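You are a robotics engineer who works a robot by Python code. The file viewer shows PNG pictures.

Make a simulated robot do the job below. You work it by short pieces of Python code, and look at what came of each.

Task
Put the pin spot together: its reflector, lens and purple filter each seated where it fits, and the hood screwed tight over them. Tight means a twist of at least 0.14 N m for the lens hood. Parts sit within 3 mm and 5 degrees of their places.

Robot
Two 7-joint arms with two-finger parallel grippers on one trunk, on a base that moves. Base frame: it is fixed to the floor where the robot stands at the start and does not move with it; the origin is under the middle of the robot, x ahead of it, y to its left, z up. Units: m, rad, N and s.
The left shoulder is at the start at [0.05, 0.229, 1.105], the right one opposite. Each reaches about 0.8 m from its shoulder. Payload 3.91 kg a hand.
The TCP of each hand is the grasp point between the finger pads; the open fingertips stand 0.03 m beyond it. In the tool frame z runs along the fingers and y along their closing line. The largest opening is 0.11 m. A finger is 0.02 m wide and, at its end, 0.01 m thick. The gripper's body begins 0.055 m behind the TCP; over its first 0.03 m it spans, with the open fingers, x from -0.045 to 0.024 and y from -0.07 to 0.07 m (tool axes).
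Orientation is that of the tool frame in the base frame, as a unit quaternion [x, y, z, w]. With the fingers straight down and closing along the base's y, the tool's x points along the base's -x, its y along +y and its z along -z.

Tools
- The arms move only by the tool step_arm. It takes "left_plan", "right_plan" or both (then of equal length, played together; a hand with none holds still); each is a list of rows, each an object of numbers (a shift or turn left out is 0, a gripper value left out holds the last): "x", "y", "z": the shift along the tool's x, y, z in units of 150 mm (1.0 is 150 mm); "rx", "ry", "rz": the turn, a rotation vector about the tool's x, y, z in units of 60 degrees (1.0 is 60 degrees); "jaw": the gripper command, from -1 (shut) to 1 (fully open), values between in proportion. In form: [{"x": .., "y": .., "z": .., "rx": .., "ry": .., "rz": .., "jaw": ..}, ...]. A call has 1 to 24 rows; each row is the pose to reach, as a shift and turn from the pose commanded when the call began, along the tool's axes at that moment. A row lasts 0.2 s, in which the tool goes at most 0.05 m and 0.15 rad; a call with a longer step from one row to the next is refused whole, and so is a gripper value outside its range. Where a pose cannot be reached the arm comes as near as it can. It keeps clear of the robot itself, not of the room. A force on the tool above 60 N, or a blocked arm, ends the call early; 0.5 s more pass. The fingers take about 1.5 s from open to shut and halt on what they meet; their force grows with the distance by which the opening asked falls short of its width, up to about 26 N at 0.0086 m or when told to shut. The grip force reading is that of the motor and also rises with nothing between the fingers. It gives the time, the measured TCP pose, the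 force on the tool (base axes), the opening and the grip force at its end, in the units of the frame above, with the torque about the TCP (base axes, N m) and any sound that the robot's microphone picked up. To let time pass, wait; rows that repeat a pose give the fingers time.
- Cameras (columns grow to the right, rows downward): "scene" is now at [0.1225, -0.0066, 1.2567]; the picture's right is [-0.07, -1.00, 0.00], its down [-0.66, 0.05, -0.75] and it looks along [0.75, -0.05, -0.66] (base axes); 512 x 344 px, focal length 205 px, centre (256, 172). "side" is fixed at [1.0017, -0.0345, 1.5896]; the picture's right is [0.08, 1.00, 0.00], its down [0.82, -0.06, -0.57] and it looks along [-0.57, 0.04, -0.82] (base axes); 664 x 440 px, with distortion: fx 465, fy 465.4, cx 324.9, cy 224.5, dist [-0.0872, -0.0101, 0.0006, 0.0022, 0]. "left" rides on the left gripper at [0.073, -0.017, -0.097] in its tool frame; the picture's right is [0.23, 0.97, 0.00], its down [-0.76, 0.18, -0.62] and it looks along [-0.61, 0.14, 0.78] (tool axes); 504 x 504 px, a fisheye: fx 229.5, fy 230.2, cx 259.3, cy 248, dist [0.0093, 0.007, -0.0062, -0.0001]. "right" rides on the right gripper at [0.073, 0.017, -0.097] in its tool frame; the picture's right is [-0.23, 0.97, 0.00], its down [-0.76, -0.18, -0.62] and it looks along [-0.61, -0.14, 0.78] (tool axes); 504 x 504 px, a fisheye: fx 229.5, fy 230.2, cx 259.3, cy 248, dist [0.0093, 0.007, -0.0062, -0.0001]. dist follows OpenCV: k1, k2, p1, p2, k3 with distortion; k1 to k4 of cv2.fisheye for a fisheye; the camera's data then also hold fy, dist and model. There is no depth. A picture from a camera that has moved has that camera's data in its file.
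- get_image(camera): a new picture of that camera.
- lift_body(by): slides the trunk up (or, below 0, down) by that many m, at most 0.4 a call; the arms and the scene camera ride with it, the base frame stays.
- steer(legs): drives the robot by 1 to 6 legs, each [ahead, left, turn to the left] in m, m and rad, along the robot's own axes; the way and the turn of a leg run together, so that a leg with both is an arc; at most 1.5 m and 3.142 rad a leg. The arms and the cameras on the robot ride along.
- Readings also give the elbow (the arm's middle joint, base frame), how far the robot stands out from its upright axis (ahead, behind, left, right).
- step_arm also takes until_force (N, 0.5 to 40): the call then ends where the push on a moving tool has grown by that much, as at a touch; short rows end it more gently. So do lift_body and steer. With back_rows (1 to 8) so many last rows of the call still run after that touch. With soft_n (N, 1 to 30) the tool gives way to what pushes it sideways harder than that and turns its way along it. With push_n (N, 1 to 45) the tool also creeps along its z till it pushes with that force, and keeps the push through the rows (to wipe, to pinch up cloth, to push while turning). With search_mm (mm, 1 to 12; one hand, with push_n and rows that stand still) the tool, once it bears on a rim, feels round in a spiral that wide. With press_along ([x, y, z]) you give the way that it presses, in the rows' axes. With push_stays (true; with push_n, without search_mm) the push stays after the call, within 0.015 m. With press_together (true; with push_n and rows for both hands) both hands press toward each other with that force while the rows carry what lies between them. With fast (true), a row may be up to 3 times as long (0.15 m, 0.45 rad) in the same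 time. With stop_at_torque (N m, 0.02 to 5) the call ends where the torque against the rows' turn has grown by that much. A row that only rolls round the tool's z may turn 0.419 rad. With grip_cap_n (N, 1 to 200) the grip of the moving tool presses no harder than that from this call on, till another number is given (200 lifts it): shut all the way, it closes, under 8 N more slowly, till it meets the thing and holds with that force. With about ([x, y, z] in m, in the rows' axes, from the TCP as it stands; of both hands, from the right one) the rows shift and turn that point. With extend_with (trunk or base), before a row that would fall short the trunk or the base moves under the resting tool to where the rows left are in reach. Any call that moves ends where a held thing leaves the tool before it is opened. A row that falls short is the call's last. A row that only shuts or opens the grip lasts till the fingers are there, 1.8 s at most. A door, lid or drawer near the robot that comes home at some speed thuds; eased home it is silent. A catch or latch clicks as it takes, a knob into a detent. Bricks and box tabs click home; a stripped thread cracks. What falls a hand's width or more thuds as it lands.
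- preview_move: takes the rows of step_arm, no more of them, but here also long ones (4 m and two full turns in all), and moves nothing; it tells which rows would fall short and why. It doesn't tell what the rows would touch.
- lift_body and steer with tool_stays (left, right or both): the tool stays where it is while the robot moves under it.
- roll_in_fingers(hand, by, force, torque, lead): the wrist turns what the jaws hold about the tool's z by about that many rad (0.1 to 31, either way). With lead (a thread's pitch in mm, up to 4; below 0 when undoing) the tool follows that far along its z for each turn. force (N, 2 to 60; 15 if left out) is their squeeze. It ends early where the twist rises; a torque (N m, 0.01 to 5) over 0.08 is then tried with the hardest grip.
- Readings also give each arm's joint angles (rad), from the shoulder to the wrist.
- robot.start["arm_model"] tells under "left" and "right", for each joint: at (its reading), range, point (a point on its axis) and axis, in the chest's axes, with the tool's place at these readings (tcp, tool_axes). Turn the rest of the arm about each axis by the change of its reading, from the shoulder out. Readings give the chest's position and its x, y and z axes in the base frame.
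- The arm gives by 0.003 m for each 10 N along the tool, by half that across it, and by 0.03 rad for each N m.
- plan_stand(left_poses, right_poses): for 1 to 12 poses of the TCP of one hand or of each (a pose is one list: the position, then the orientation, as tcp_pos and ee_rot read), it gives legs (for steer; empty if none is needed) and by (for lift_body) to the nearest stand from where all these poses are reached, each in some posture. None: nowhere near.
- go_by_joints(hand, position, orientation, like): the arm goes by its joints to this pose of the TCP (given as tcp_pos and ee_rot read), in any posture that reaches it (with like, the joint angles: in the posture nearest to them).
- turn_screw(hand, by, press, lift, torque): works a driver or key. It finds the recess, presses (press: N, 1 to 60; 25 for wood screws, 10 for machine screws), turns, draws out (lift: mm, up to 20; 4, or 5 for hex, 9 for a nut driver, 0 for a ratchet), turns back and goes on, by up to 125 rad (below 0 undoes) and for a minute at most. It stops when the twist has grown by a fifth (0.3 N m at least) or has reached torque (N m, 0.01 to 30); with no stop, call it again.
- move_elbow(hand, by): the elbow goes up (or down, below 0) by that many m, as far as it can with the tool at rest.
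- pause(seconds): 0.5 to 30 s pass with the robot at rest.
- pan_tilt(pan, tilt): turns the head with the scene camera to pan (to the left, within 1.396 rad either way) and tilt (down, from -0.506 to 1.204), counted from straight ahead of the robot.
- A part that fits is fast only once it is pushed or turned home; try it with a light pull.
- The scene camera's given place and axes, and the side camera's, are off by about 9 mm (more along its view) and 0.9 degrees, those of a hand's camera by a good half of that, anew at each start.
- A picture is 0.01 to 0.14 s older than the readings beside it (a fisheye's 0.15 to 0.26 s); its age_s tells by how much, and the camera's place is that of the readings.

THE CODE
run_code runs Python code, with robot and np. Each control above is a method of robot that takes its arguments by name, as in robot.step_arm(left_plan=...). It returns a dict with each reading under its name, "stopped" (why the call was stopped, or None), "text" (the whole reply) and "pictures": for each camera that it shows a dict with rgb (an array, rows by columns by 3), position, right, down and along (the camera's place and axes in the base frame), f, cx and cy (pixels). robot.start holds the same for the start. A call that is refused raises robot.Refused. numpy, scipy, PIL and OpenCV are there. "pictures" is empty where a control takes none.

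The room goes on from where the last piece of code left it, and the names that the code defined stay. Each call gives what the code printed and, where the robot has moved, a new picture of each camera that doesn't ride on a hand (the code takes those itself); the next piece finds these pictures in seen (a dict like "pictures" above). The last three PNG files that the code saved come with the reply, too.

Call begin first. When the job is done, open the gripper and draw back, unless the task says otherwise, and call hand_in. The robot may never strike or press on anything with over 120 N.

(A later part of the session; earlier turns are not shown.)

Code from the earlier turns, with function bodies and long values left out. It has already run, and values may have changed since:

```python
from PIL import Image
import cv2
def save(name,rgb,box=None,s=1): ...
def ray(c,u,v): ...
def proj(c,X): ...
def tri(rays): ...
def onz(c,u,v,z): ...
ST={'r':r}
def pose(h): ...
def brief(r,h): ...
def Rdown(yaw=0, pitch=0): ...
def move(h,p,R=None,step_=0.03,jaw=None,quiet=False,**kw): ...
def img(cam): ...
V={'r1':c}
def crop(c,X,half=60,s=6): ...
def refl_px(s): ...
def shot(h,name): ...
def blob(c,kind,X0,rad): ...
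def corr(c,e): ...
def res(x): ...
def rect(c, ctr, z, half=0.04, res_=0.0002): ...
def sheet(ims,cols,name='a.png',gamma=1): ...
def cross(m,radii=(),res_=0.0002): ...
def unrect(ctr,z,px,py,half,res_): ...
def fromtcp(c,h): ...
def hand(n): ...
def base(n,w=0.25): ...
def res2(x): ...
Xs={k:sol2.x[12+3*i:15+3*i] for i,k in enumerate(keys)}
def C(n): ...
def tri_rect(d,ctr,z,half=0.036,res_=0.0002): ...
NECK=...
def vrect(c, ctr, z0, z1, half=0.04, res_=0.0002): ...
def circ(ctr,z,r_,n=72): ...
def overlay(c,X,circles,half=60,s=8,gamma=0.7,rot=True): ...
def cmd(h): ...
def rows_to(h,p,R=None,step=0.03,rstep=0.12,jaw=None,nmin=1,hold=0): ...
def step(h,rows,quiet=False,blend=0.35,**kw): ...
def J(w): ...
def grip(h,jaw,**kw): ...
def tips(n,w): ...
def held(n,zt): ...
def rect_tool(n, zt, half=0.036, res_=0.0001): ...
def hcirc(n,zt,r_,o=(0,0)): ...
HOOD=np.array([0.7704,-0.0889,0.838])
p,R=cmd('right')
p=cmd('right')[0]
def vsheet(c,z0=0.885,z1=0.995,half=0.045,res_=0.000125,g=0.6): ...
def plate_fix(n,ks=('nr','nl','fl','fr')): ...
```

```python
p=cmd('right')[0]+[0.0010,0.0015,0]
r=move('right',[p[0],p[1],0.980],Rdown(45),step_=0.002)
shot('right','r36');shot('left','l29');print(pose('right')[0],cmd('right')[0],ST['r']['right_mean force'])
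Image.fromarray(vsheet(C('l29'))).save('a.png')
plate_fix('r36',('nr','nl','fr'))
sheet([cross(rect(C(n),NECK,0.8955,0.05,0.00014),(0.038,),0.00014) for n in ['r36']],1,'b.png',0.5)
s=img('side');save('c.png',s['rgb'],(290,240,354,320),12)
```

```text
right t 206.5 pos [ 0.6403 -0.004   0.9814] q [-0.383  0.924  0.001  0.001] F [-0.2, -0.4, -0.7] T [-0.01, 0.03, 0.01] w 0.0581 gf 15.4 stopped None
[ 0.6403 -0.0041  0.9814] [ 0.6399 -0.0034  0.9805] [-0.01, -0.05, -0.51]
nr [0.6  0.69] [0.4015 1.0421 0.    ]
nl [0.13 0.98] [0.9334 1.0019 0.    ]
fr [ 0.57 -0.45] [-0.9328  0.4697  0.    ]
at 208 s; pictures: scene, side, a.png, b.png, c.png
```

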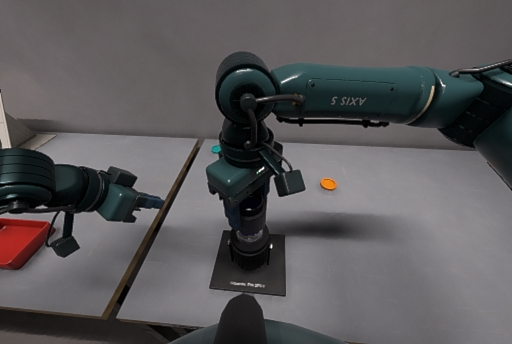

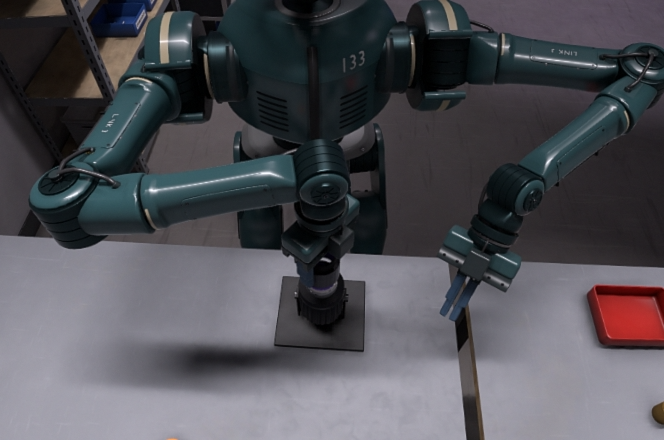

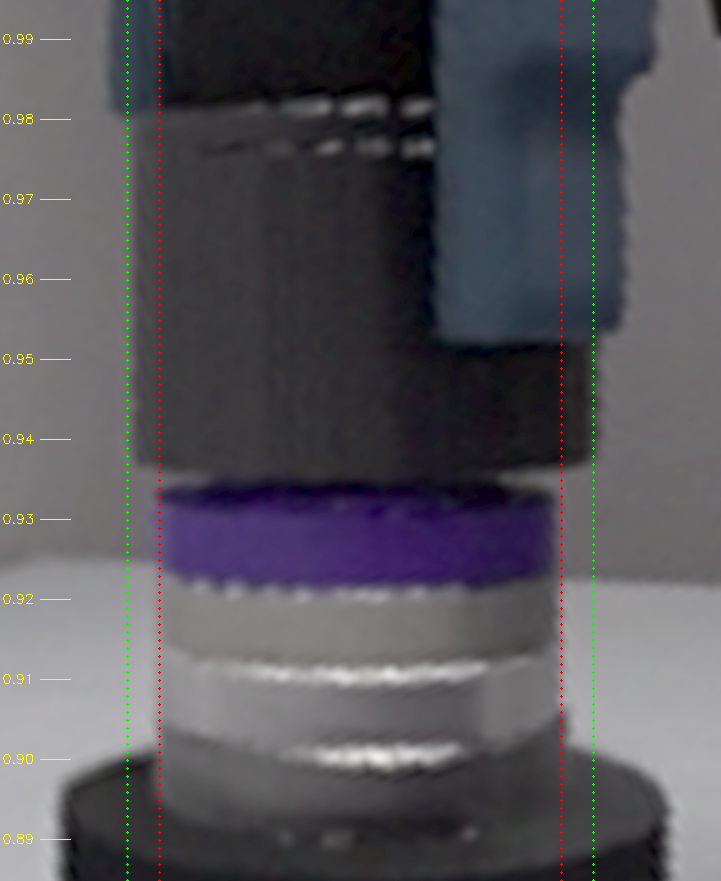

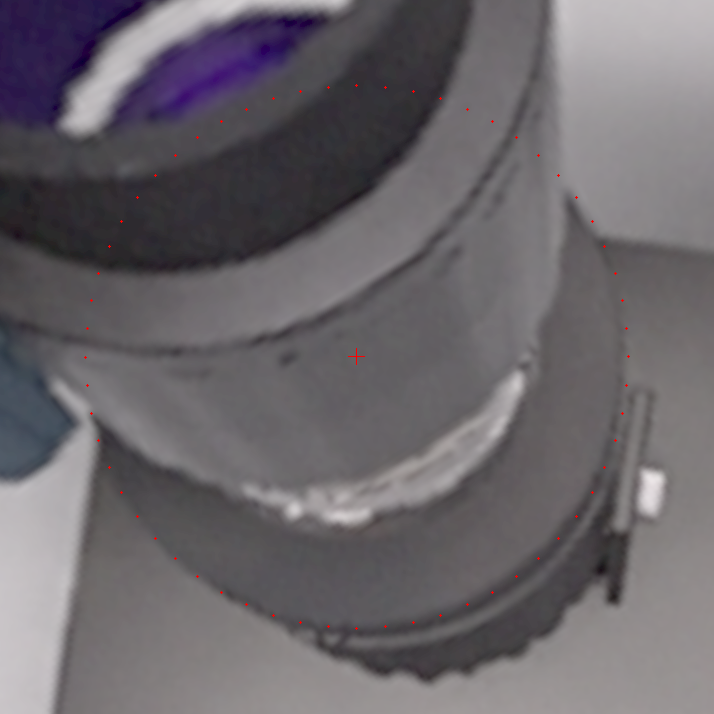

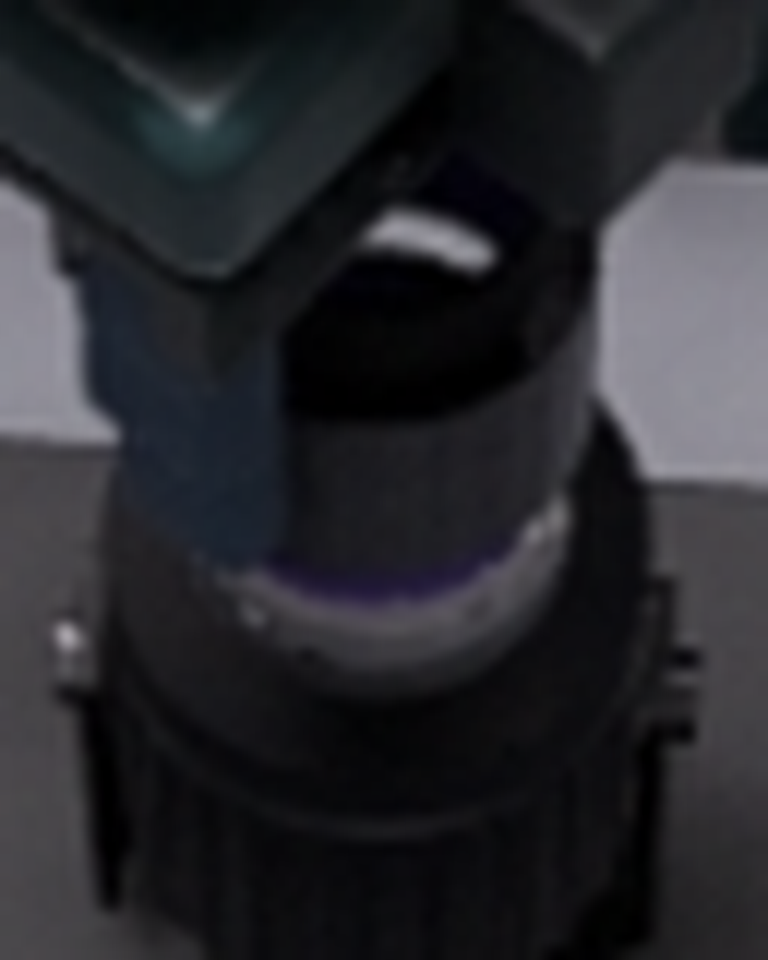

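```python
p=cmd('right')[0]+[0.0005,0.0005,0]
r=move('right',[p[0],p[1],0.979],Rdown(45),step_=0.002)
r=move('right',[p[0],p[1],0.958],Rdown(45),step_=0.001,until_force=2)
shot('left','l30');print(pose('right')[0],cmd('right')[0],ST['r']['right_mean force'])
Image.fromarray(vsheet(C('l30'))).save('a.png')
```

```text
right t 208.2 pos [ 0.64   -0.0043  0.9793] q [-0.383  0.924  0.001  0.001] F [-0.7, 0.3, -0.8] T [0.01, 0.0, -0.01] w 0.0581 gf 15.5 stopped None
right t 212.9 pos [ 0.6395 -0.0034  0.9575] q [-0.383  0.924  0.001  0.001] F [-0.5, -0.3, -0.5] T [0.02, 0.0, -0.01] w 0.0581 gf 15.3 stopped None
[ 0.6395 -0.0034  0.9575] [ 0.6401 -0.0031  0.9578] [0.46, -0.01, -0.31]
at 213 s; pictures: scene, side, a.png
```

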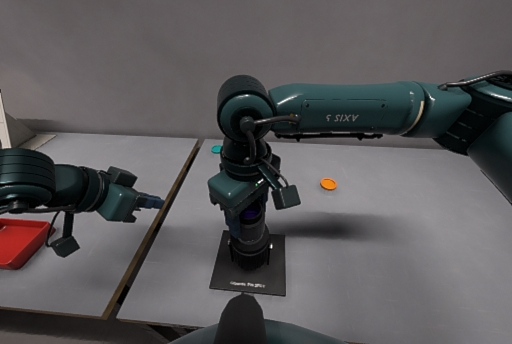

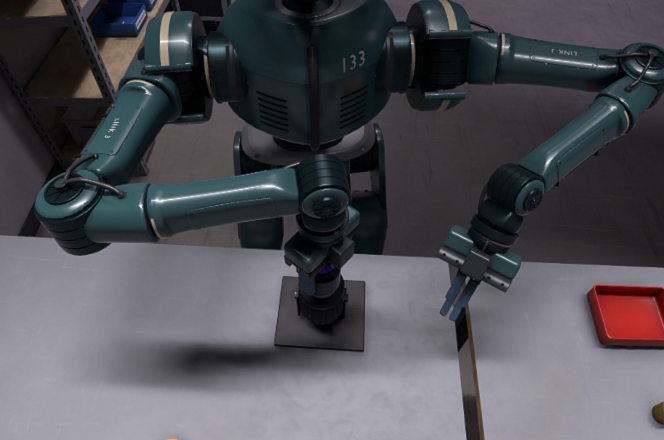

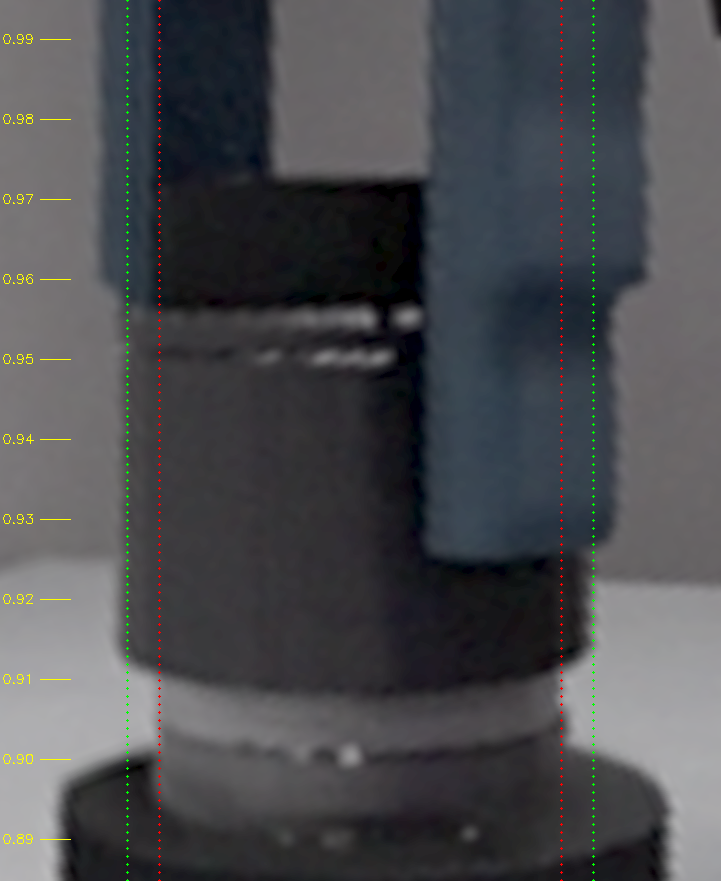

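```python
p=cmd('right')[0]+[-0.0011,-0.0002,0]
r=move('right',[p[0],p[1],0.955],Rdown(45),step_=0.001,until_force=2)
shot('right','r37');shot('left','l31');print(pose('right')[0],cmd('right')[0],ST['r']['right_mean force'])
Image.fromarray(vsheet(C('l31'))).save('a.png')
plate_fix('r37',('nr','nl','fr'))
sheet([cross(rect(C('r37'),NECK,0.8955,0.05,0.00014),(0.038,),0.00014),cross(rect_tool('r37',-0.012,0.05,0.00014),(0.02,0.024),0.00014)],2,'b.png',0.5)
```

```text
right t 214.4 pos [ 0.6392 -0.0025  0.9548] q [-0.383  0.924  0.001  0.001] F [-0.8, 0.0, -0.5] T [0.01, -0.05, -0.03] w 0.0581 gf 15.2 stopped None
[ 0.6392 -0.0025  0.9548] [ 0.639  -0.0033  0.955 ] [0.02, -0.5, -0.48]
nr [1.43 0.16] [-0.5738  1.3795  0.    ]
nl [0.63 0.56] [0.045  1.1109 0.    ]
fr [ 2.97 -3.6 ] [-6.0052  1.7391  0.    ]
at 215 s; pictures: scene, side, a.png, b.png
```

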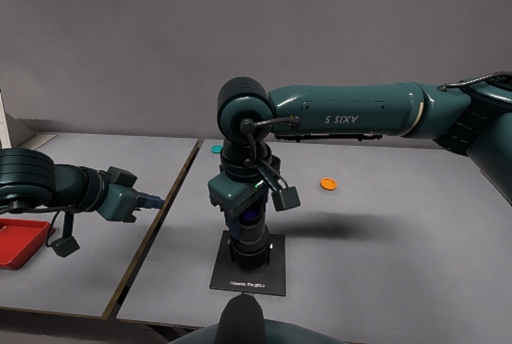

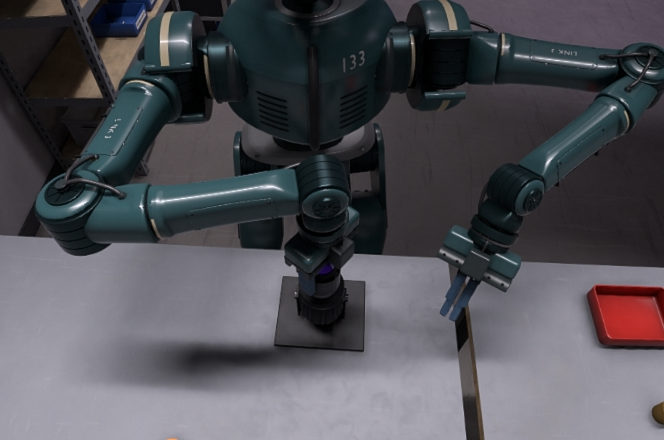

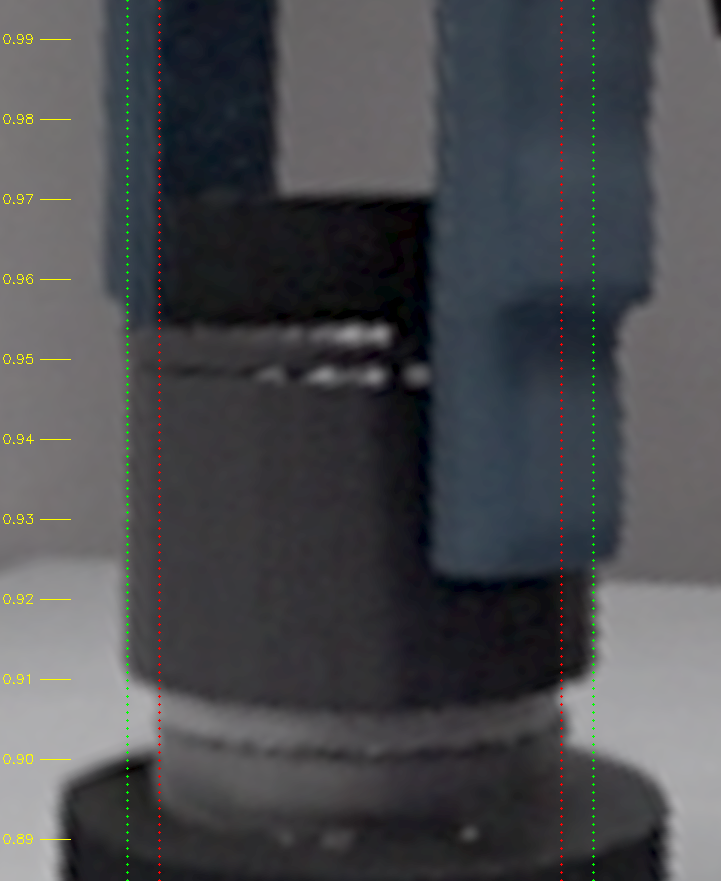

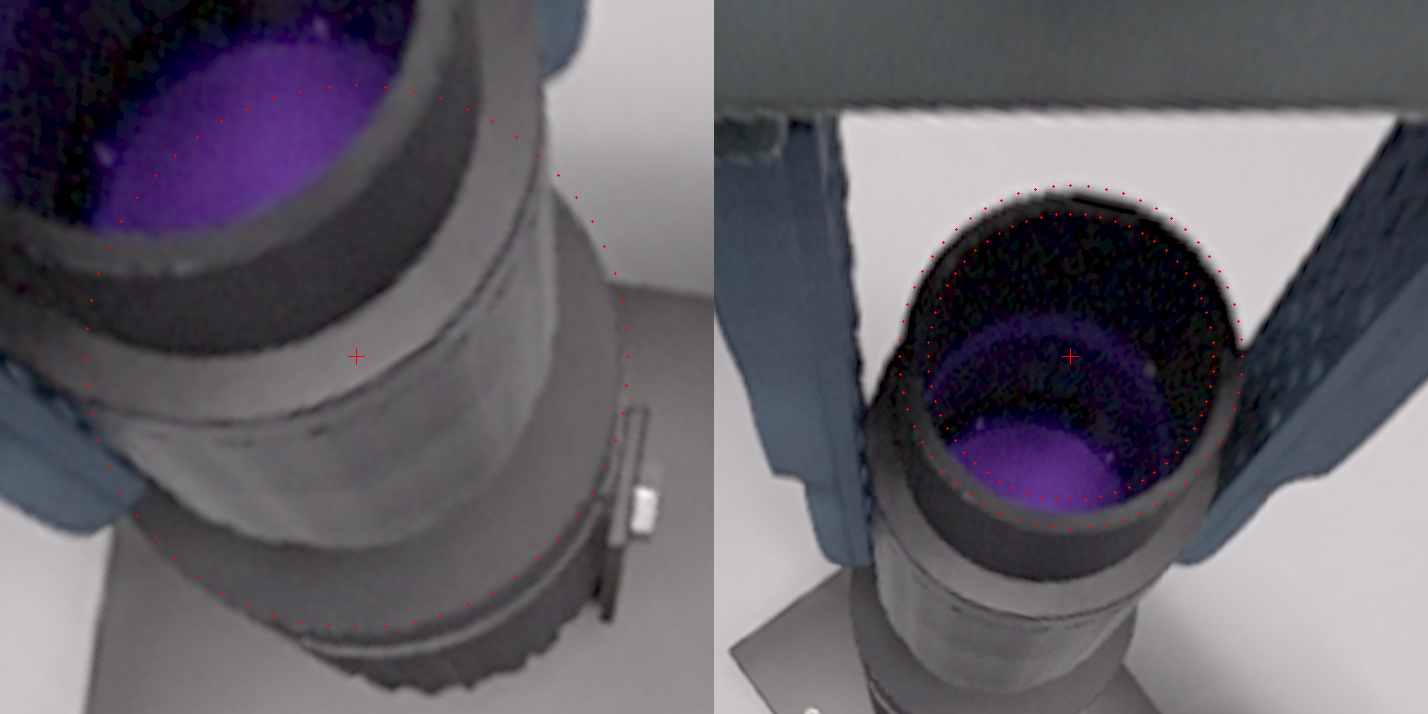

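```python
p=cmd('right')[0]+[-0.0004,-0.0002,0]
r=move('right',[p[0],p[1],0.938],Rdown(45),step_=0.0008,until_force=2.5)
shot('left','l32');print(pose('right')[0],cmd('right')[0],ST['r']['right_mean force'])
Image.fromarray(vsheet(C('l32'))).save('a.png');print(r['text'])
```

```text
right t 219.2 pos [ 0.6382 -0.003   0.9439] q [-0.383  0.924  0.     0.001] F [-1.2, 0.3, 0.1] T [-0.08, 0.03, -0.01] w 0.0584 gf 14.9 stopped stopped in row 16 (right hand): the force on the tool changed by as much as was asked; the commanded pose now lies on the row's line, as far along as the tool got
[ 0.6382 -0.0031  0.9439] [ 0.6382 -0.003   0.9439] [-0.16, -0.13, -0.2]
time: 219.2
left_tcp_pos: [0.7021, 0.1994, 0.9298]
left_ee_rot: [0.305, 0.895, -0.107, 0.306]
left_wrist_force: [0.6, -0.8, 0.3]
left_wrist_torque: [0.0, 0.03, 0.0]
left_grip_width: 0.0045
left_grip_force: 0.0
left_joint angles: [1.977, 1.239, -2.147, 2.335, -1.96, 0.754, -2.553]
left_elbow: [0.4496, 0.52, 1.1499]
right_tcp_pos: [0.6382, -0.003, 0.9439]
right_ee_rot: [-0.383, 0.924, 0.0, 0.001]
right_wrist_force: [-1.2, 0.3, 0.1]
right_wrist_torque: [-0.08, 0.03, -0.01]
right_grip_width: 0.0584
right_grip_force: 14.9
right_joint angles: [1.607, 0.309, -1.529, 1.95, -1.52, 1.607, -2.285]
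right_elbow: [0.6411, -0.3038, 1.1243]
right joints allow a turn about the tool's z of: [5.236, -0.698]
trunk travel left (down, up): [-0.331, 0.172]
robot x, y, heading: [0.2913, -0.0022, 0.002]
stands out: [0.44, 0.295, 0.583, 0.355]
chest position: [0.2907, 0.0, 1.1118]
chest axes: [[1.0, 0.0011, 0.0], [-0.0011, 1.0, 0.0], [0.0, 0.0, 1.0]]
head pan, tilt: [-0.07, 0.726]
stopped in row 16 (right hand): the force on the tool changed by as much as was asked; the commanded pose now lies on the row's line, as far along as the tool got
at 220 s; pictures: scene, side, a.png
```

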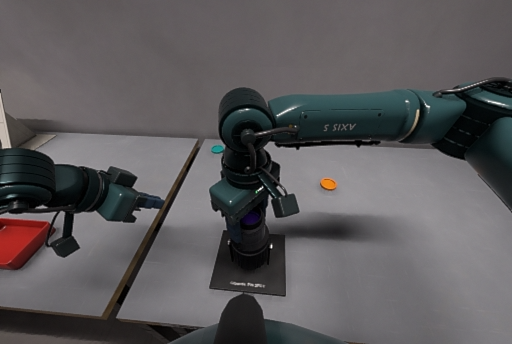

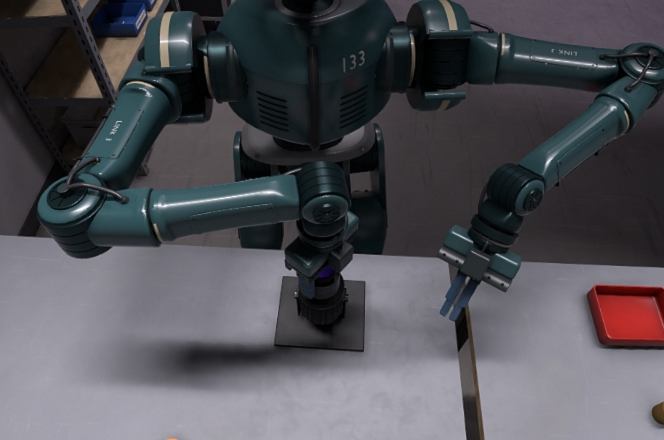

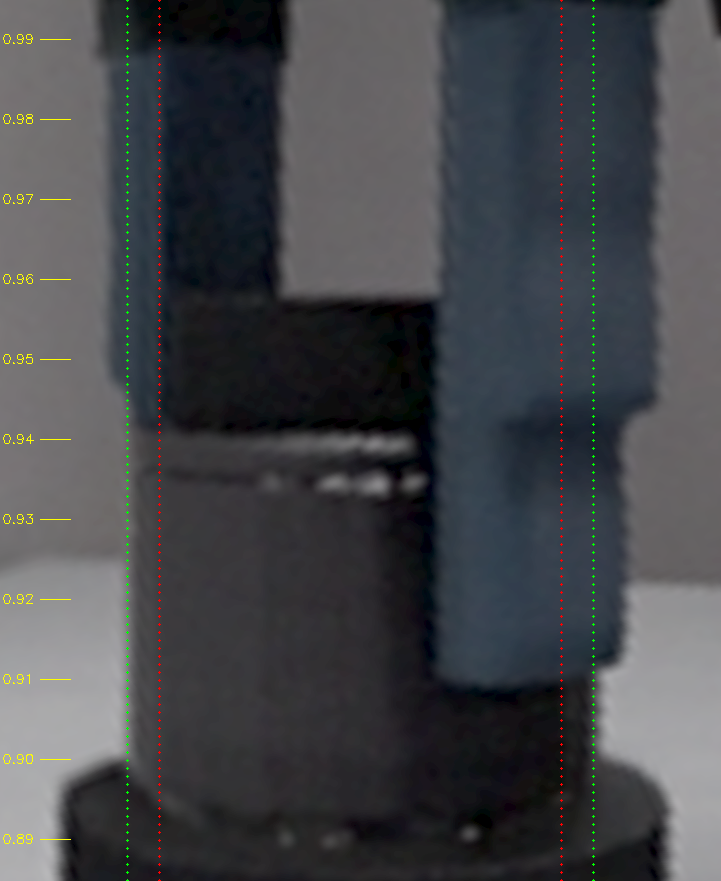

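```python
def meanFT(h,n=4):
    T=[];F=[]
    for i in range(n):
        r=robot.pause(seconds=0.5);ST['r']=r;T.append(r[h+'_wrist_torque']);F.append(r[h+'_mean force'])
    return np.mean(F,0),np.mean(T,0)
def yaw(h):
    x=pose(h)[1].apply([1,0,0]);return np.degrees(np.arctan2(-x[1],-x[0]))
def turn(a,per=0.06,**kw):
    n=int(np.ceil(abs(a)/per));rows=[{'rz':float(a*(i+1)/n/(np.pi/3))} for i in range(n)]
    r=step('right',rows,about=[0.0005,0,0],**kw)
    F,T=meanFT('right');print('   yaw %.1f'%yaw('right'),'z',pose('right')[0][2],'F',F,'T',T)
    return r
r=grip('right',-1,grip_cap_n=9)
r=turn(0.8,push_n=4,stop_at_torque=0.1)
print(r['text'])
shot('left','l33');Image.fromarray(vsheet(C('l33'))).save('a.png')
```

```text
right t 220.2 pos [ 0.6382 -0.003   0.9439] q [-0.383  0.924  0.     0.001] F [-0.4, 0.0, 0.3] T [-0.02, -0.02, 0.01] w 0.0583 gf 8.1 stopped None
right t 223.4 pos [ 0.639  -0.0042  0.9459] q [ 0.006  1.    -0.001  0.   ] F [0.0, -4.6, 5.1] T [-0.03, 0.01, 0.02] w 0.0583 gf 8.4 stopped None
   yaw -0.8 z 0.946 F [-0.5075 -3.2575  5.075 ] T [-0.035  0.01   0.04 ]
time: 223.4
left_tcp_pos: [0.701, 0.1975, 0.9289]
left_ee_rot: [0.305, 0.895, -0.107, 0.306]
left_wrist_force: [0.5, -0.3, -0.9]
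left_wrist_torque: [-0.02, 0.02, -0.01]
left_grip_width: 0.0045
left_grip_force: 0.0
left_joint angles: [1.977, 1.239, -2.147, 2.335, -1.96, 0.754, -2.553]
left_elbow: [0.4496, 0.52, 1.1499]
right_tcp_pos: [0.639, -0.0042, 0.9459]
right_ee_rot: [0.006, 1.0, -0.001, 0.0]
right_wrist_force: [0.0, -4.6, 5.1]
right_wrist_torque: [-0.03, 0.01, 0.02]
right_grip_width: 0.0583
right_grip_force: 8.4
right_joint angles: [1.613, 0.311, -1.536, 1.95, -1.517, 1.602, -1.489]
right_elbow: [0.6416, -0.3008, 1.1236]
right joints allow a turn about the tool's z of: [4.538, -1.396]
trunk travel left (down, up): [-0.331, 0.172]
robot x, y, heading: [0.2913, -0.0022, 0.002]
stands out: [0.44, 0.295, 0.583, 0.356]
chest position: [0.2904, -0.0004, 1.1119]
chest axes: [[1.0, 0.0011, 0.0004], [-0.0011, 1.0, 0.0004], [-0.0004, -0.0004, 1.0]]
head pan, tilt: [-0.07, 0.726]
at 226 s; pictures: scene, side, a.png
```

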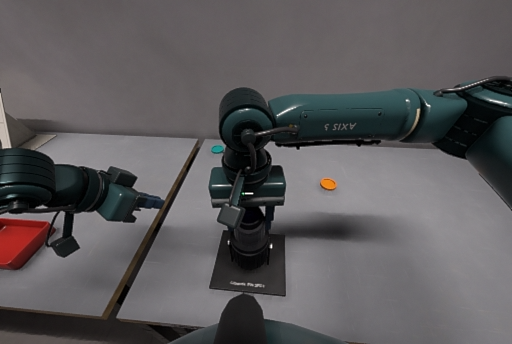

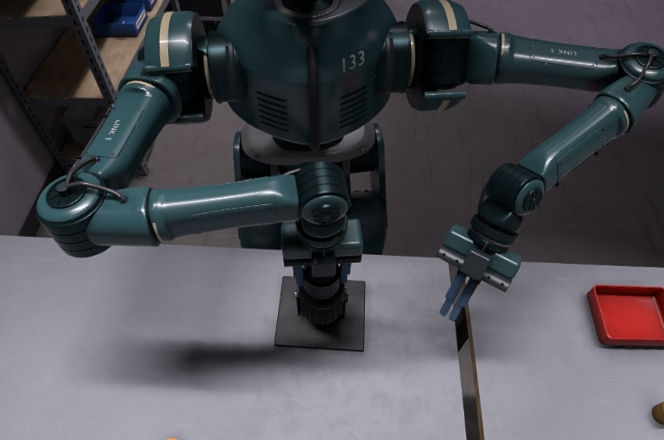

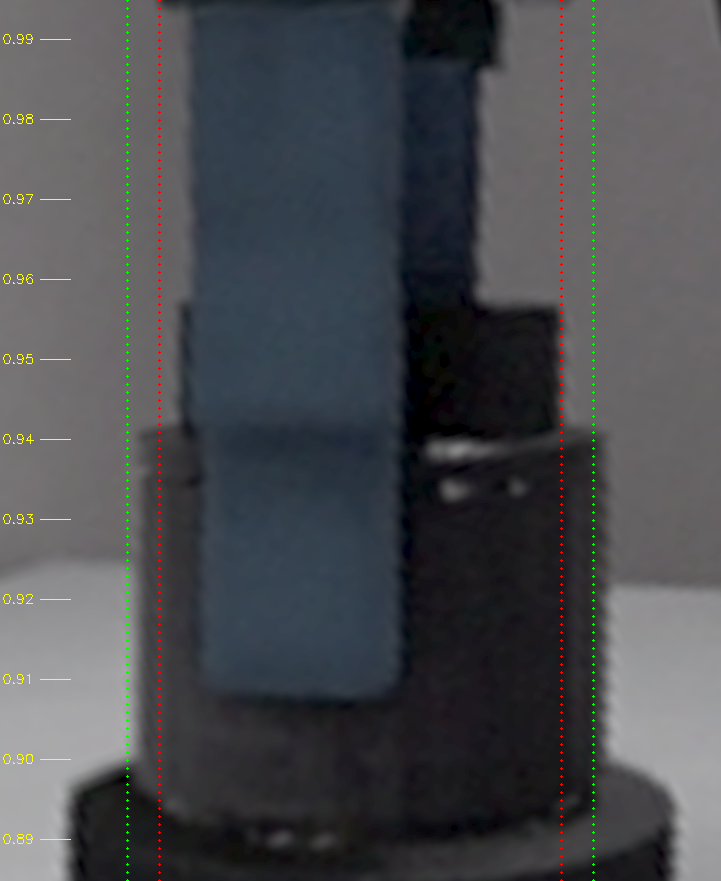

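```python
CL=C('l32')
def hoodtop(n):
    c=dict(CL);c['rgb']=V[n]['rgb'];m=vrect(c,NECK,0.885,0.995,0.045,0.000125).astype(float).mean(2)
    out=[]
    for x0 in (200,260,320,380,440,500):
        col=m[250:380,x0:x0+20].mean(1);g=-np.gradient(cv2.GaussianBlur(col[:,None],(1,0),0,sigmaY=3)[:,0])
        i=np.argmax(g)
        if g[i]>1.0: out.append(round(0.995-(250+i)*0.000125,4))
        else: out.append(None)
    return out,c
def relieve(k=0.00012):
    F=np.array(ST['r']['right_mean force']);d=np.array([F[0],F[1],0])*k
    if np.linalg.norm(d)>0.00015:
        p,R=cmd('right');v=R.inv().apply(d)/0.15
        step('right',[{'x':float(v[0]),'y':float(v[1]),'z':float(v[2])}],quiet=True)
print(hoodtop('l32')[0],hoodtop('l33')[0])
relieve()
r=turn(1.3,push_n=3,stop_at_torque=0.1)
shot('left','l34');ht,c=hoodtop('l34');print(ht);Image.fromarray(vsheet(c)).save('a.png')
```

```text
[None, None, np.float64(0.958), np.float64(0.958), None, None] [None, None, None, None, None, np.float64(0.9576)]
right t 231.0 pos [ 0.6375 -0.0056  0.9451] q [ 0.611  0.791 -0.001  0.   ] F [-2.1, -3.5, 1.0] T [-0.03, -0.04, 0.02] w 0.0582 gf 7.6 stopped None
   yaw -75.4 z 0.9451 F [-2.935  -3.0475  0.5975] T [-0.0075 -0.05    0.025 ]
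[np.float64(0.9576), np.float64(0.9576), np.float64(0.9576), np.float64(0.9576), np.float64(0.9576), np.float64(0.9576)]
at 234 s; pictures: scene, side, a.png
```

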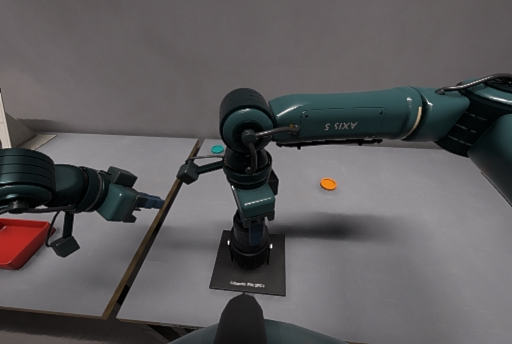

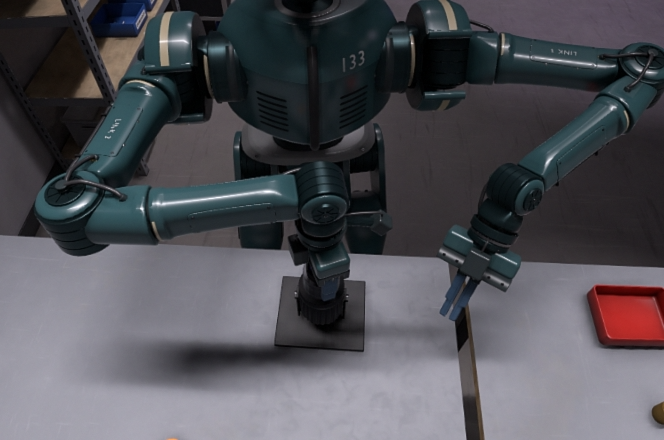

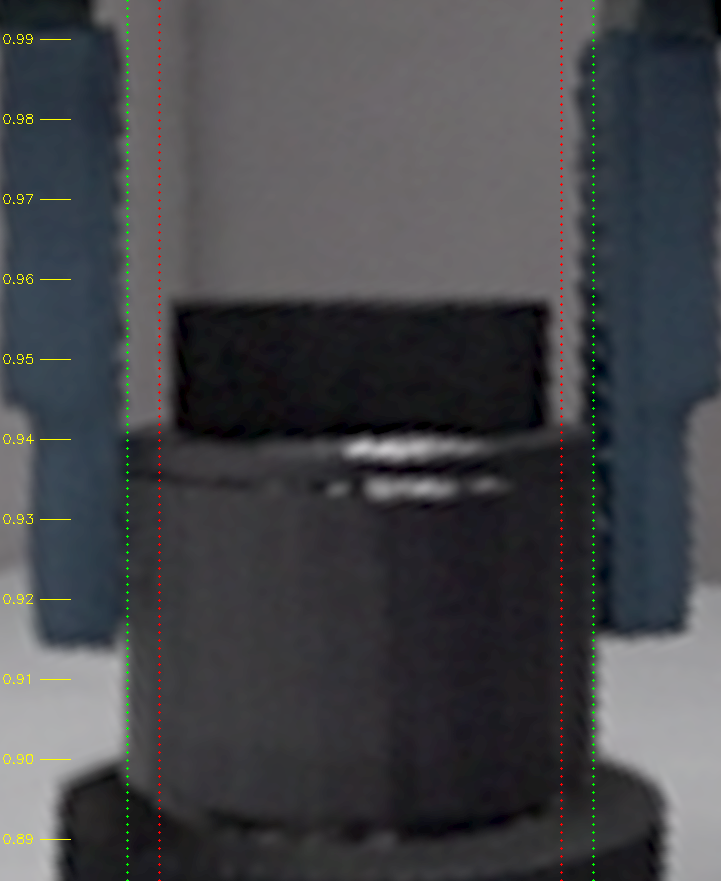

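```python
for i in range(2):
    relieve()
    r=turn(1.3,push_n=3,stop_at_torque=0.1)
    shot('left','l35');ht,c=hoodtop('l35');print(ht)
    if r['stopped']: break
Image.fromarray(vsheet(c)).save('a.png');print(r['text'])
```

```text
right t 238.7 pos [ 0.6375 -0.0056  0.9433] q [ 0.965  0.261  0.    -0.001] F [0.8, -0.4, 2.6] T [0.0, 0.01, 0.02] w 0.0581 gf 6.7 stopped None
   yaw -149.9 z 0.9433 F [ 0.0825 -0.2825  2.6475] T [-0.0075 -0.0025  0.025 ]
[None, None, None, None, None, None]
right t 246.0 pos [ 0.6375 -0.0052  0.9431] q [ 0.928 -0.373  0.001 -0.001] F [0.3, 0.0, 0.1] T [0.0, -0.01, 0.03] w 0.0581 gf 7.0 stopped None
   yaw 135.6 z 0.9431 F [0.14  0.225 0.07 ] T [0.005  0.0175 0.    ]
[np.float64(0.9572), np.float64(0.9574), np.float64(0.9574), np.float64(0.9574), np.float64(0.9574), None]
time: 246.0
left_tcp_pos: [0.7012, 0.1978, 0.9286]
left_ee_rot: [0.305, 0.895, -0.107, 0.306]
left_wrist_force: [0.6, -0.3, 0.6]
left_wrist_torque: [-0.02, -0.01, -0.01]
left_grip_width: 0.0045
left_grip_force: 0.0
left_joint angles: [1.977, 1.239, -2.147, 2.335, -1.958, 0.754, -2.553]
left_elbow: [0.4496, 0.52, 1.1499]
right_tcp_pos: [0.6375, -0.0052, 0.9431]
right_ee_rot: [0.928, -0.373, 0.001, -0.001]
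right_wrist_force: [0.3, 0.0, 0.1]
right_wrist_torque: [0.0, -0.01, 0.03]
right_grip_width: 0.0581
right_grip_force: 7.0
right_joint angles: [1.66, 0.312, -1.585, 1.958, -1.489, 1.55, 2.41]
right_elbow: [0.6389, -0.3058, 1.1391]
right joints allow a turn about the tool's z of: [0.524, -5.411]
trunk travel left (down, up): [-0.331, 0.172]
robot x, y, heading: [0.2913, -0.0022, 0.002]
stands out: [0.44, 0.295, 0.583, 0.355]
chest position: [0.2907, 0.0, 1.1118]
chest axes: [[1.0, 0.0011, 0.0], [-0.0011, 1.0, 0.0], [0.0, 0.0, 1.0]]
head pan, tilt: [-0.07, 0.726]
at 249 s; pictures: scene, side, a.png
```

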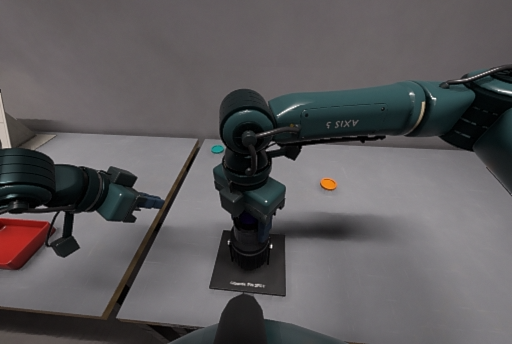

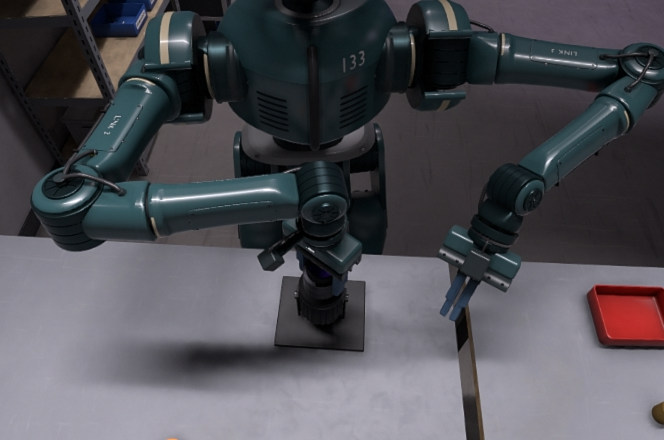

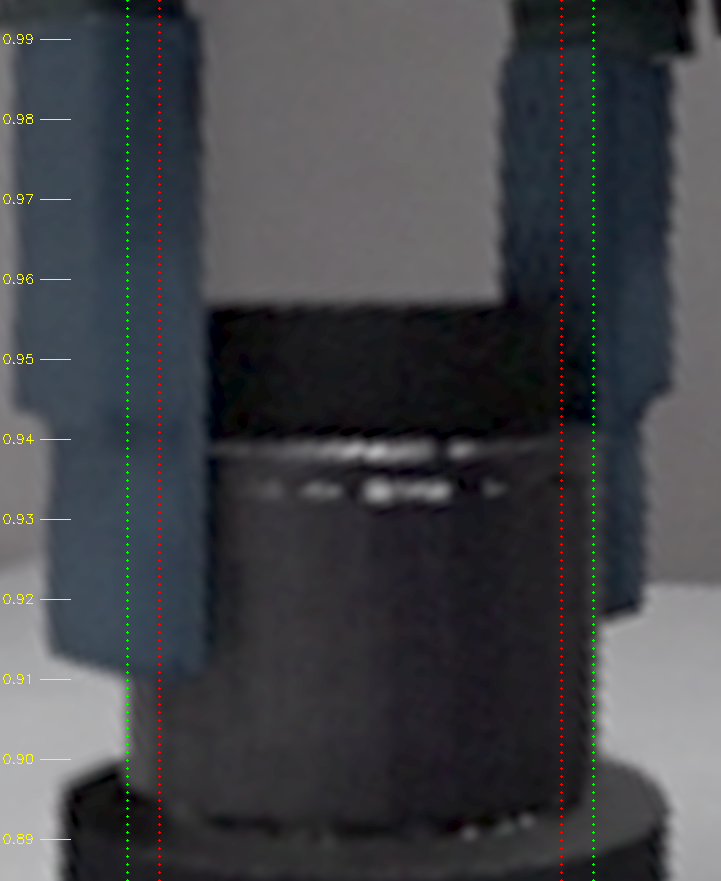

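```python
r=step('right',[{'z':-0.0004*(i+1)/0.15} for i in range(4)],until_force=2.5)
F,T=meanFT('right',2);print(F,T)
shot('left','l36');print(hoodtop('l36')[0])
```

```text
right t 250.1 pos [ 0.6376 -0.0052  0.9431] q [ 0.926 -0.377  0.    -0.001] F [-0.7, 0.1, -0.2] T [0.0, -0.01, 0.01] w 0.0581 gf 7.2 stopped stopped in row 4 (right hand): the force on the tool changed by as much as was asked; the commanded pose now lies on the row's line, as far along as the tool got
[-0.185 -0.075  0.21 ] [-0.01  -0.015  0.03 ]
[np.float64(0.9572), np.float64(0.9574), np.float64(0.9574), np.float64(0.9574), np.float64(0.9574), None]
at 252 s; pictures: scene, side
```

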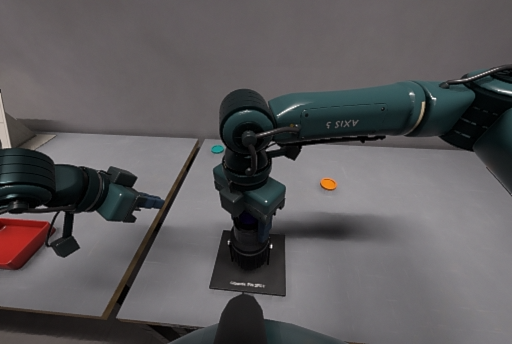

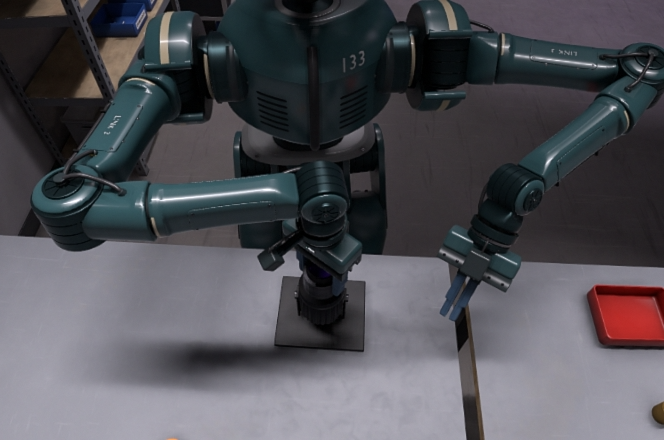

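```python
def turn(a,per=0.06,**kw):
    n=int(np.ceil(abs(a)/per));rows=[{'rz':float(a*(i+1)/n/(np.pi/3))} for i in range(n)]
    r=step('right',rows,**kw)
    F,T=meanFT('right',3);print('   yaw %.1f'%yaw('right'),'z',pose('right')[0][2],'F',F,'T',T)
    return r
def regrip(back,cap=9):
    step('right',[{'jaw':J(0.064)},{'jaw':J(0.072)},{'jaw':J(0.072)}],quiet=True)
    for half in range(2):
        n=int(np.ceil(back/2/0.25))
        r=step('right',[{'rz':float(-back/2*(i+1)/n/(np.pi/3))} for i in range(n)],quiet=True)
        assert not r['stopped'],r['stopped']
    r=grip('right',-1,grip_cap_n=cap)
    F,T=meanFT('right',2);print('   regrip yaw %.1f'%yaw('right'),F,T)
regrip(4.7)
for i in range(4):
    relieve()
    r=turn(1.175,push_n=2,stop_at_torque=0.1)
    if r['stopped']: break
shot('left','l37');ht,c=hoodtop('l37');print(ht)
Image.fromarray(vsheet(c)).save('a.png');print(r['text'])
```

```text
right t 258.6 pos [ 0.6386 -0.0037  0.944 ] q [-0.383  0.924 -0.002 -0.002] F [-0.9, 0.1, 0.6] T [-0.01, -0.01, -0.01] w 0.0582 gf 7.6 stopped None
   regrip yaw 45.0 [ 0.04  -0.125  0.005] [ 0.     0.    -0.025]
right t 264.1 pos [ 0.6394 -0.0046  0.9445] q [ 0.193  0.981 -0.001 -0.002] F [-0.7, -1.7, 3.6] T [0.02, -0.02, 0.01] w 0.0581 gf 7.8 stopped None
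   yaw -22.3 z 0.9445 F [-0.0933 -2.6733  3.0467] T [-0.0067  0.0133  0.0367]
right t 270.3 pos [ 0.6373 -0.0043  0.9445] q [ 0.704  0.71  -0.002 -0.001] F [0.8, -1.8, 0.5] T [0.04, -0.02, 0.04] w 0.0581 gf 7.3 stopped None
   yaw -89.5 z 0.9445 F [-0.29 -0.37  0.01] T [-0.0133 -0.0133 -0.04  ]
right t 276.1 pos [ 0.6369 -0.0039  0.9442] q [ 0.979  0.202 -0.001 -0.001] F [-2.6, 0.3, 3.3] T [-0.02, 0.02, 0.03] w 0.058 gf 7.5 stopped None
   yaw -156.8 z 0.9442 F [-2.72    0.0067  2.68  ] T [0.0133 0.0267 0.0133]
right t 282.4 pos [ 0.6371 -0.0043  0.9442] q [ 0.927 -0.375 -0.003 -0.001] F [0.4, -0.1, 2.3] T [0.05, -0.05, 0.02] w 0.058 gf 7.2 stopped None
   yaw 135.8 z 0.9442 F [ 0.0767 -0.05    2.64  ] T [-0.03    0.      0.0233]
[np.float64(0.9568), np.float64(0.9566), np.float64(0.9566), np.float64(0.9568), np.float64(0.9566), None]
time: 282.4
left_tcp_pos: [0.7011, 0.1977, 0.9288]
left_ee_rot: [0.305, 0.895, -0.107, 0.306]
left_wrist_force: [0.0, 0.8, 0.1]
left_wrist_torque: [-0.01, 0.03, 0.0]
left_grip_width: 0.0045
left_grip_force: 0.1
left_joint angles: [1.972, 1.237, -2.15, 2.335, -1.967, 0.75, -2.55]
left_elbow: [0.4514, 0.5171, 1.1496]
right_tcp_pos: [0.6371, -0.0043, 0.9442]
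right_ee_rot: [0.927, -0.375, -0.003, -0.001]
right_wrist_force: [0.4, -0.1, 2.3]
right_wrist_torque: [0.05, -0.05, 0.02]
right_grip_width: 0.058
right_grip_force: 7.2
right_joint angles: [1.581, 0.312, -1.515, 1.957, -1.536, 1.62, 2.414]
right_elbow: [0.6389, -0.3054, 1.1183]
right joints allow a turn about the tool's z of: [0.524, -5.411]
trunk travel left (down, up): [-0.331, 0.172]
robot x, y, heading: [0.2913, -0.0022, 0.002]
stands out: [0.44, 0.295, 0.583, 0.357]
chest position: [0.2889, 0.0001, 1.112]
chest axes: [[1.0, 0.0011, 0.0002], [-0.0011, 1.0, 0.0], [-0.0002, 0.0, 1.0]]
head pan, tilt: [-0.07, 0.726]
at 284 s; pictures: scene, side, a.png
```

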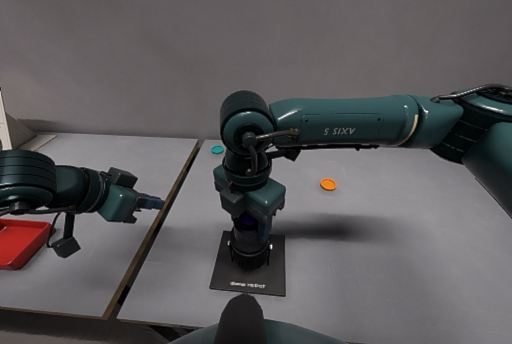

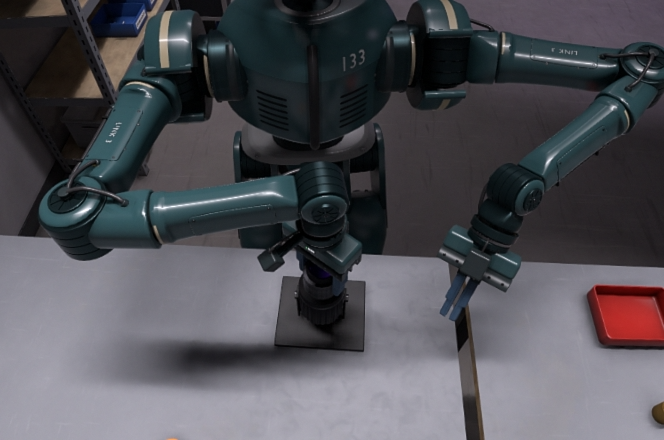

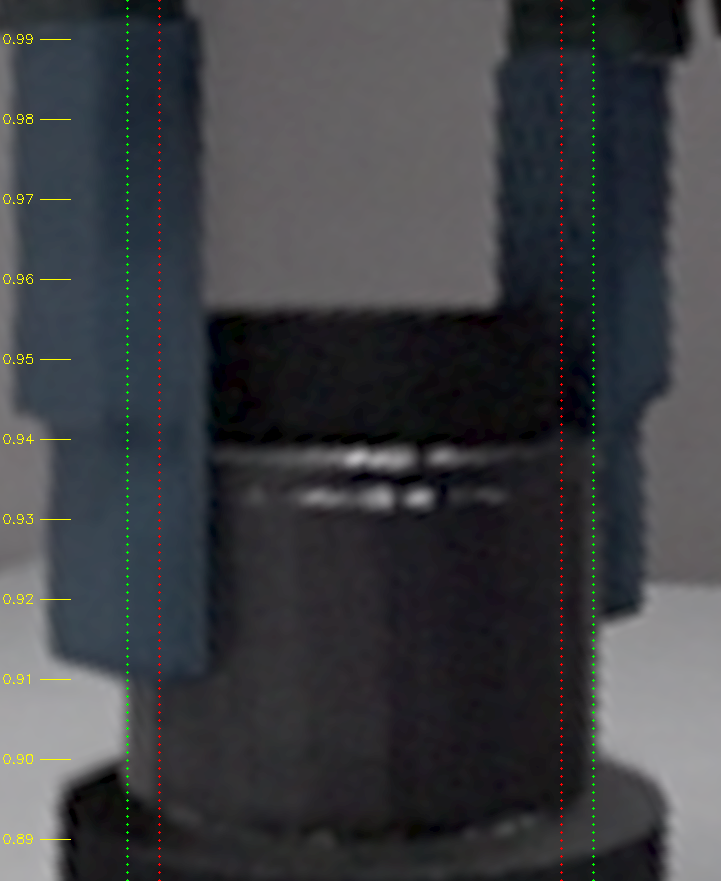

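```python
regrip(4.7)
for i in range(4):
    relieve()
    r=turn(1.175,push_n=2,stop_at_torque=0.1)
    if r['stopped']: break
shot('left','l38');ht,c=hoodtop('l38');print(ht)
Image.fromarray(vsheet(c)).save('a.png');print(r['text'])
```

```text
right t 291.7 pos [ 0.6381 -0.0034  0.9426] q [-0.385  0.923  0.    -0.004] F [0.1, -4.2, 0.4] T [-0.02, 0.01, -0.01] w 0.0579 gf 7.5 stopped None
   regrip yaw 45.3 [-0.16 -3.25  0.33] [0.015 0.01  0.   ]
right t 297.5 pos [ 0.638  -0.0031  0.9424] q [ 0.192  0.981  0.001 -0.002] F [0.2, -0.5, -0.3] T [0.0, 0.05, 0.04] w 0.0579 gf 8.0 stopped None
   yaw -22.1 z 0.9424 F [-0.02    0.01    0.0933] T [ 0.0267  0.0033 -0.01  ]
right t 303.3 pos [ 0.639  -0.0044  0.941 ] q [ 0.705  0.709 -0.002  0.001] F [-0.2, 1.0, 0.4] T [0.0, 0.08, 0.04] w 0.0579 gf 7.1 stopped None
   yaw -89.7 z 0.941 F [ 0.1633  0.1967 -0.1467] T [-0.01   -0.0167 -0.01  ]
right t 309.2 pos [ 0.6393 -0.0046  0.9408] q [ 0.979  0.202 -0.001  0.   ] F [3.0, -0.3, 2.0] T [-0.02, -0.02, 0.05] w 0.058 gf 7.5 stopped None
   yaw -156.8 z 0.9408 F [ 3.1767 -0.0767  2.7867] T [-0.0233  0.      0.02  ]
right t 315.5 pos [ 0.638  -0.0051  0.9415] q [ 0.926 -0.377  0.     0.   ] F [0.1, 0.3, 3.5] T [0.0, 0.03, 0.03] w 0.058 gf 7.2 stopped None
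   yaw 135.7 z 0.9415 F [ 0.2733 -0.2367  2.83  ] T [-0.0233  0.01    0.0167]
[np.float64(0.9559), np.float64(0.9559), np.float64(0.9561), np.float64(0.9561), np.float64(0.9561), None]
time: 315.5
left_tcp_pos: [0.7011, 0.1977, 0.9287]
left_ee_rot: [0.305, 0.895, -0.107, 0.306]
left_wrist_force: [0.1, 0.6, 0.4]
left_wrist_torque: [-0.01, 0.01, 0.01]
left_grip_width: 0.0045
left_grip_force: 0.0
left_joint angles: [1.972, 1.237, -2.15, 2.335, -1.969, 0.75, -2.55]
left_elbow: [0.4514, 0.5171, 1.1496]
right_tcp_pos: [0.638, -0.0051, 0.9415]
right_ee_rot: [0.926, -0.377, 0.0, 0.0]
right_wrist_force: [0.1, 0.3, 3.5]
right_wrist_torque: [0.0, 0.03, 0.03]
right_grip_width: 0.058
right_grip_force: 7.2
right_joint angles: [1.517, 0.309, -1.459, 1.957, -1.581, 1.677, 2.417]
right_elbow: [0.6419, -0.3034, 1.0997]
right joints allow a turn about the tool's z of: [0.524, -5.411]
trunk travel left (down, up): [-0.331, 0.172]
robot x, y, heading: [0.2913, -0.0022, 0.002]
stands out: [0.44, 0.295, 0.583, 0.358]
chest position: [0.2889, 0.0001, 1.112]
chest axes: [[1.0, 0.0011, 0.0001], [-0.0011, 1.0, 0.0], [-0.0001, 0.0, 1.0]]
head pan, tilt: [-0.07, 0.726]
at 318 s; pictures: scene, side, a.png
```

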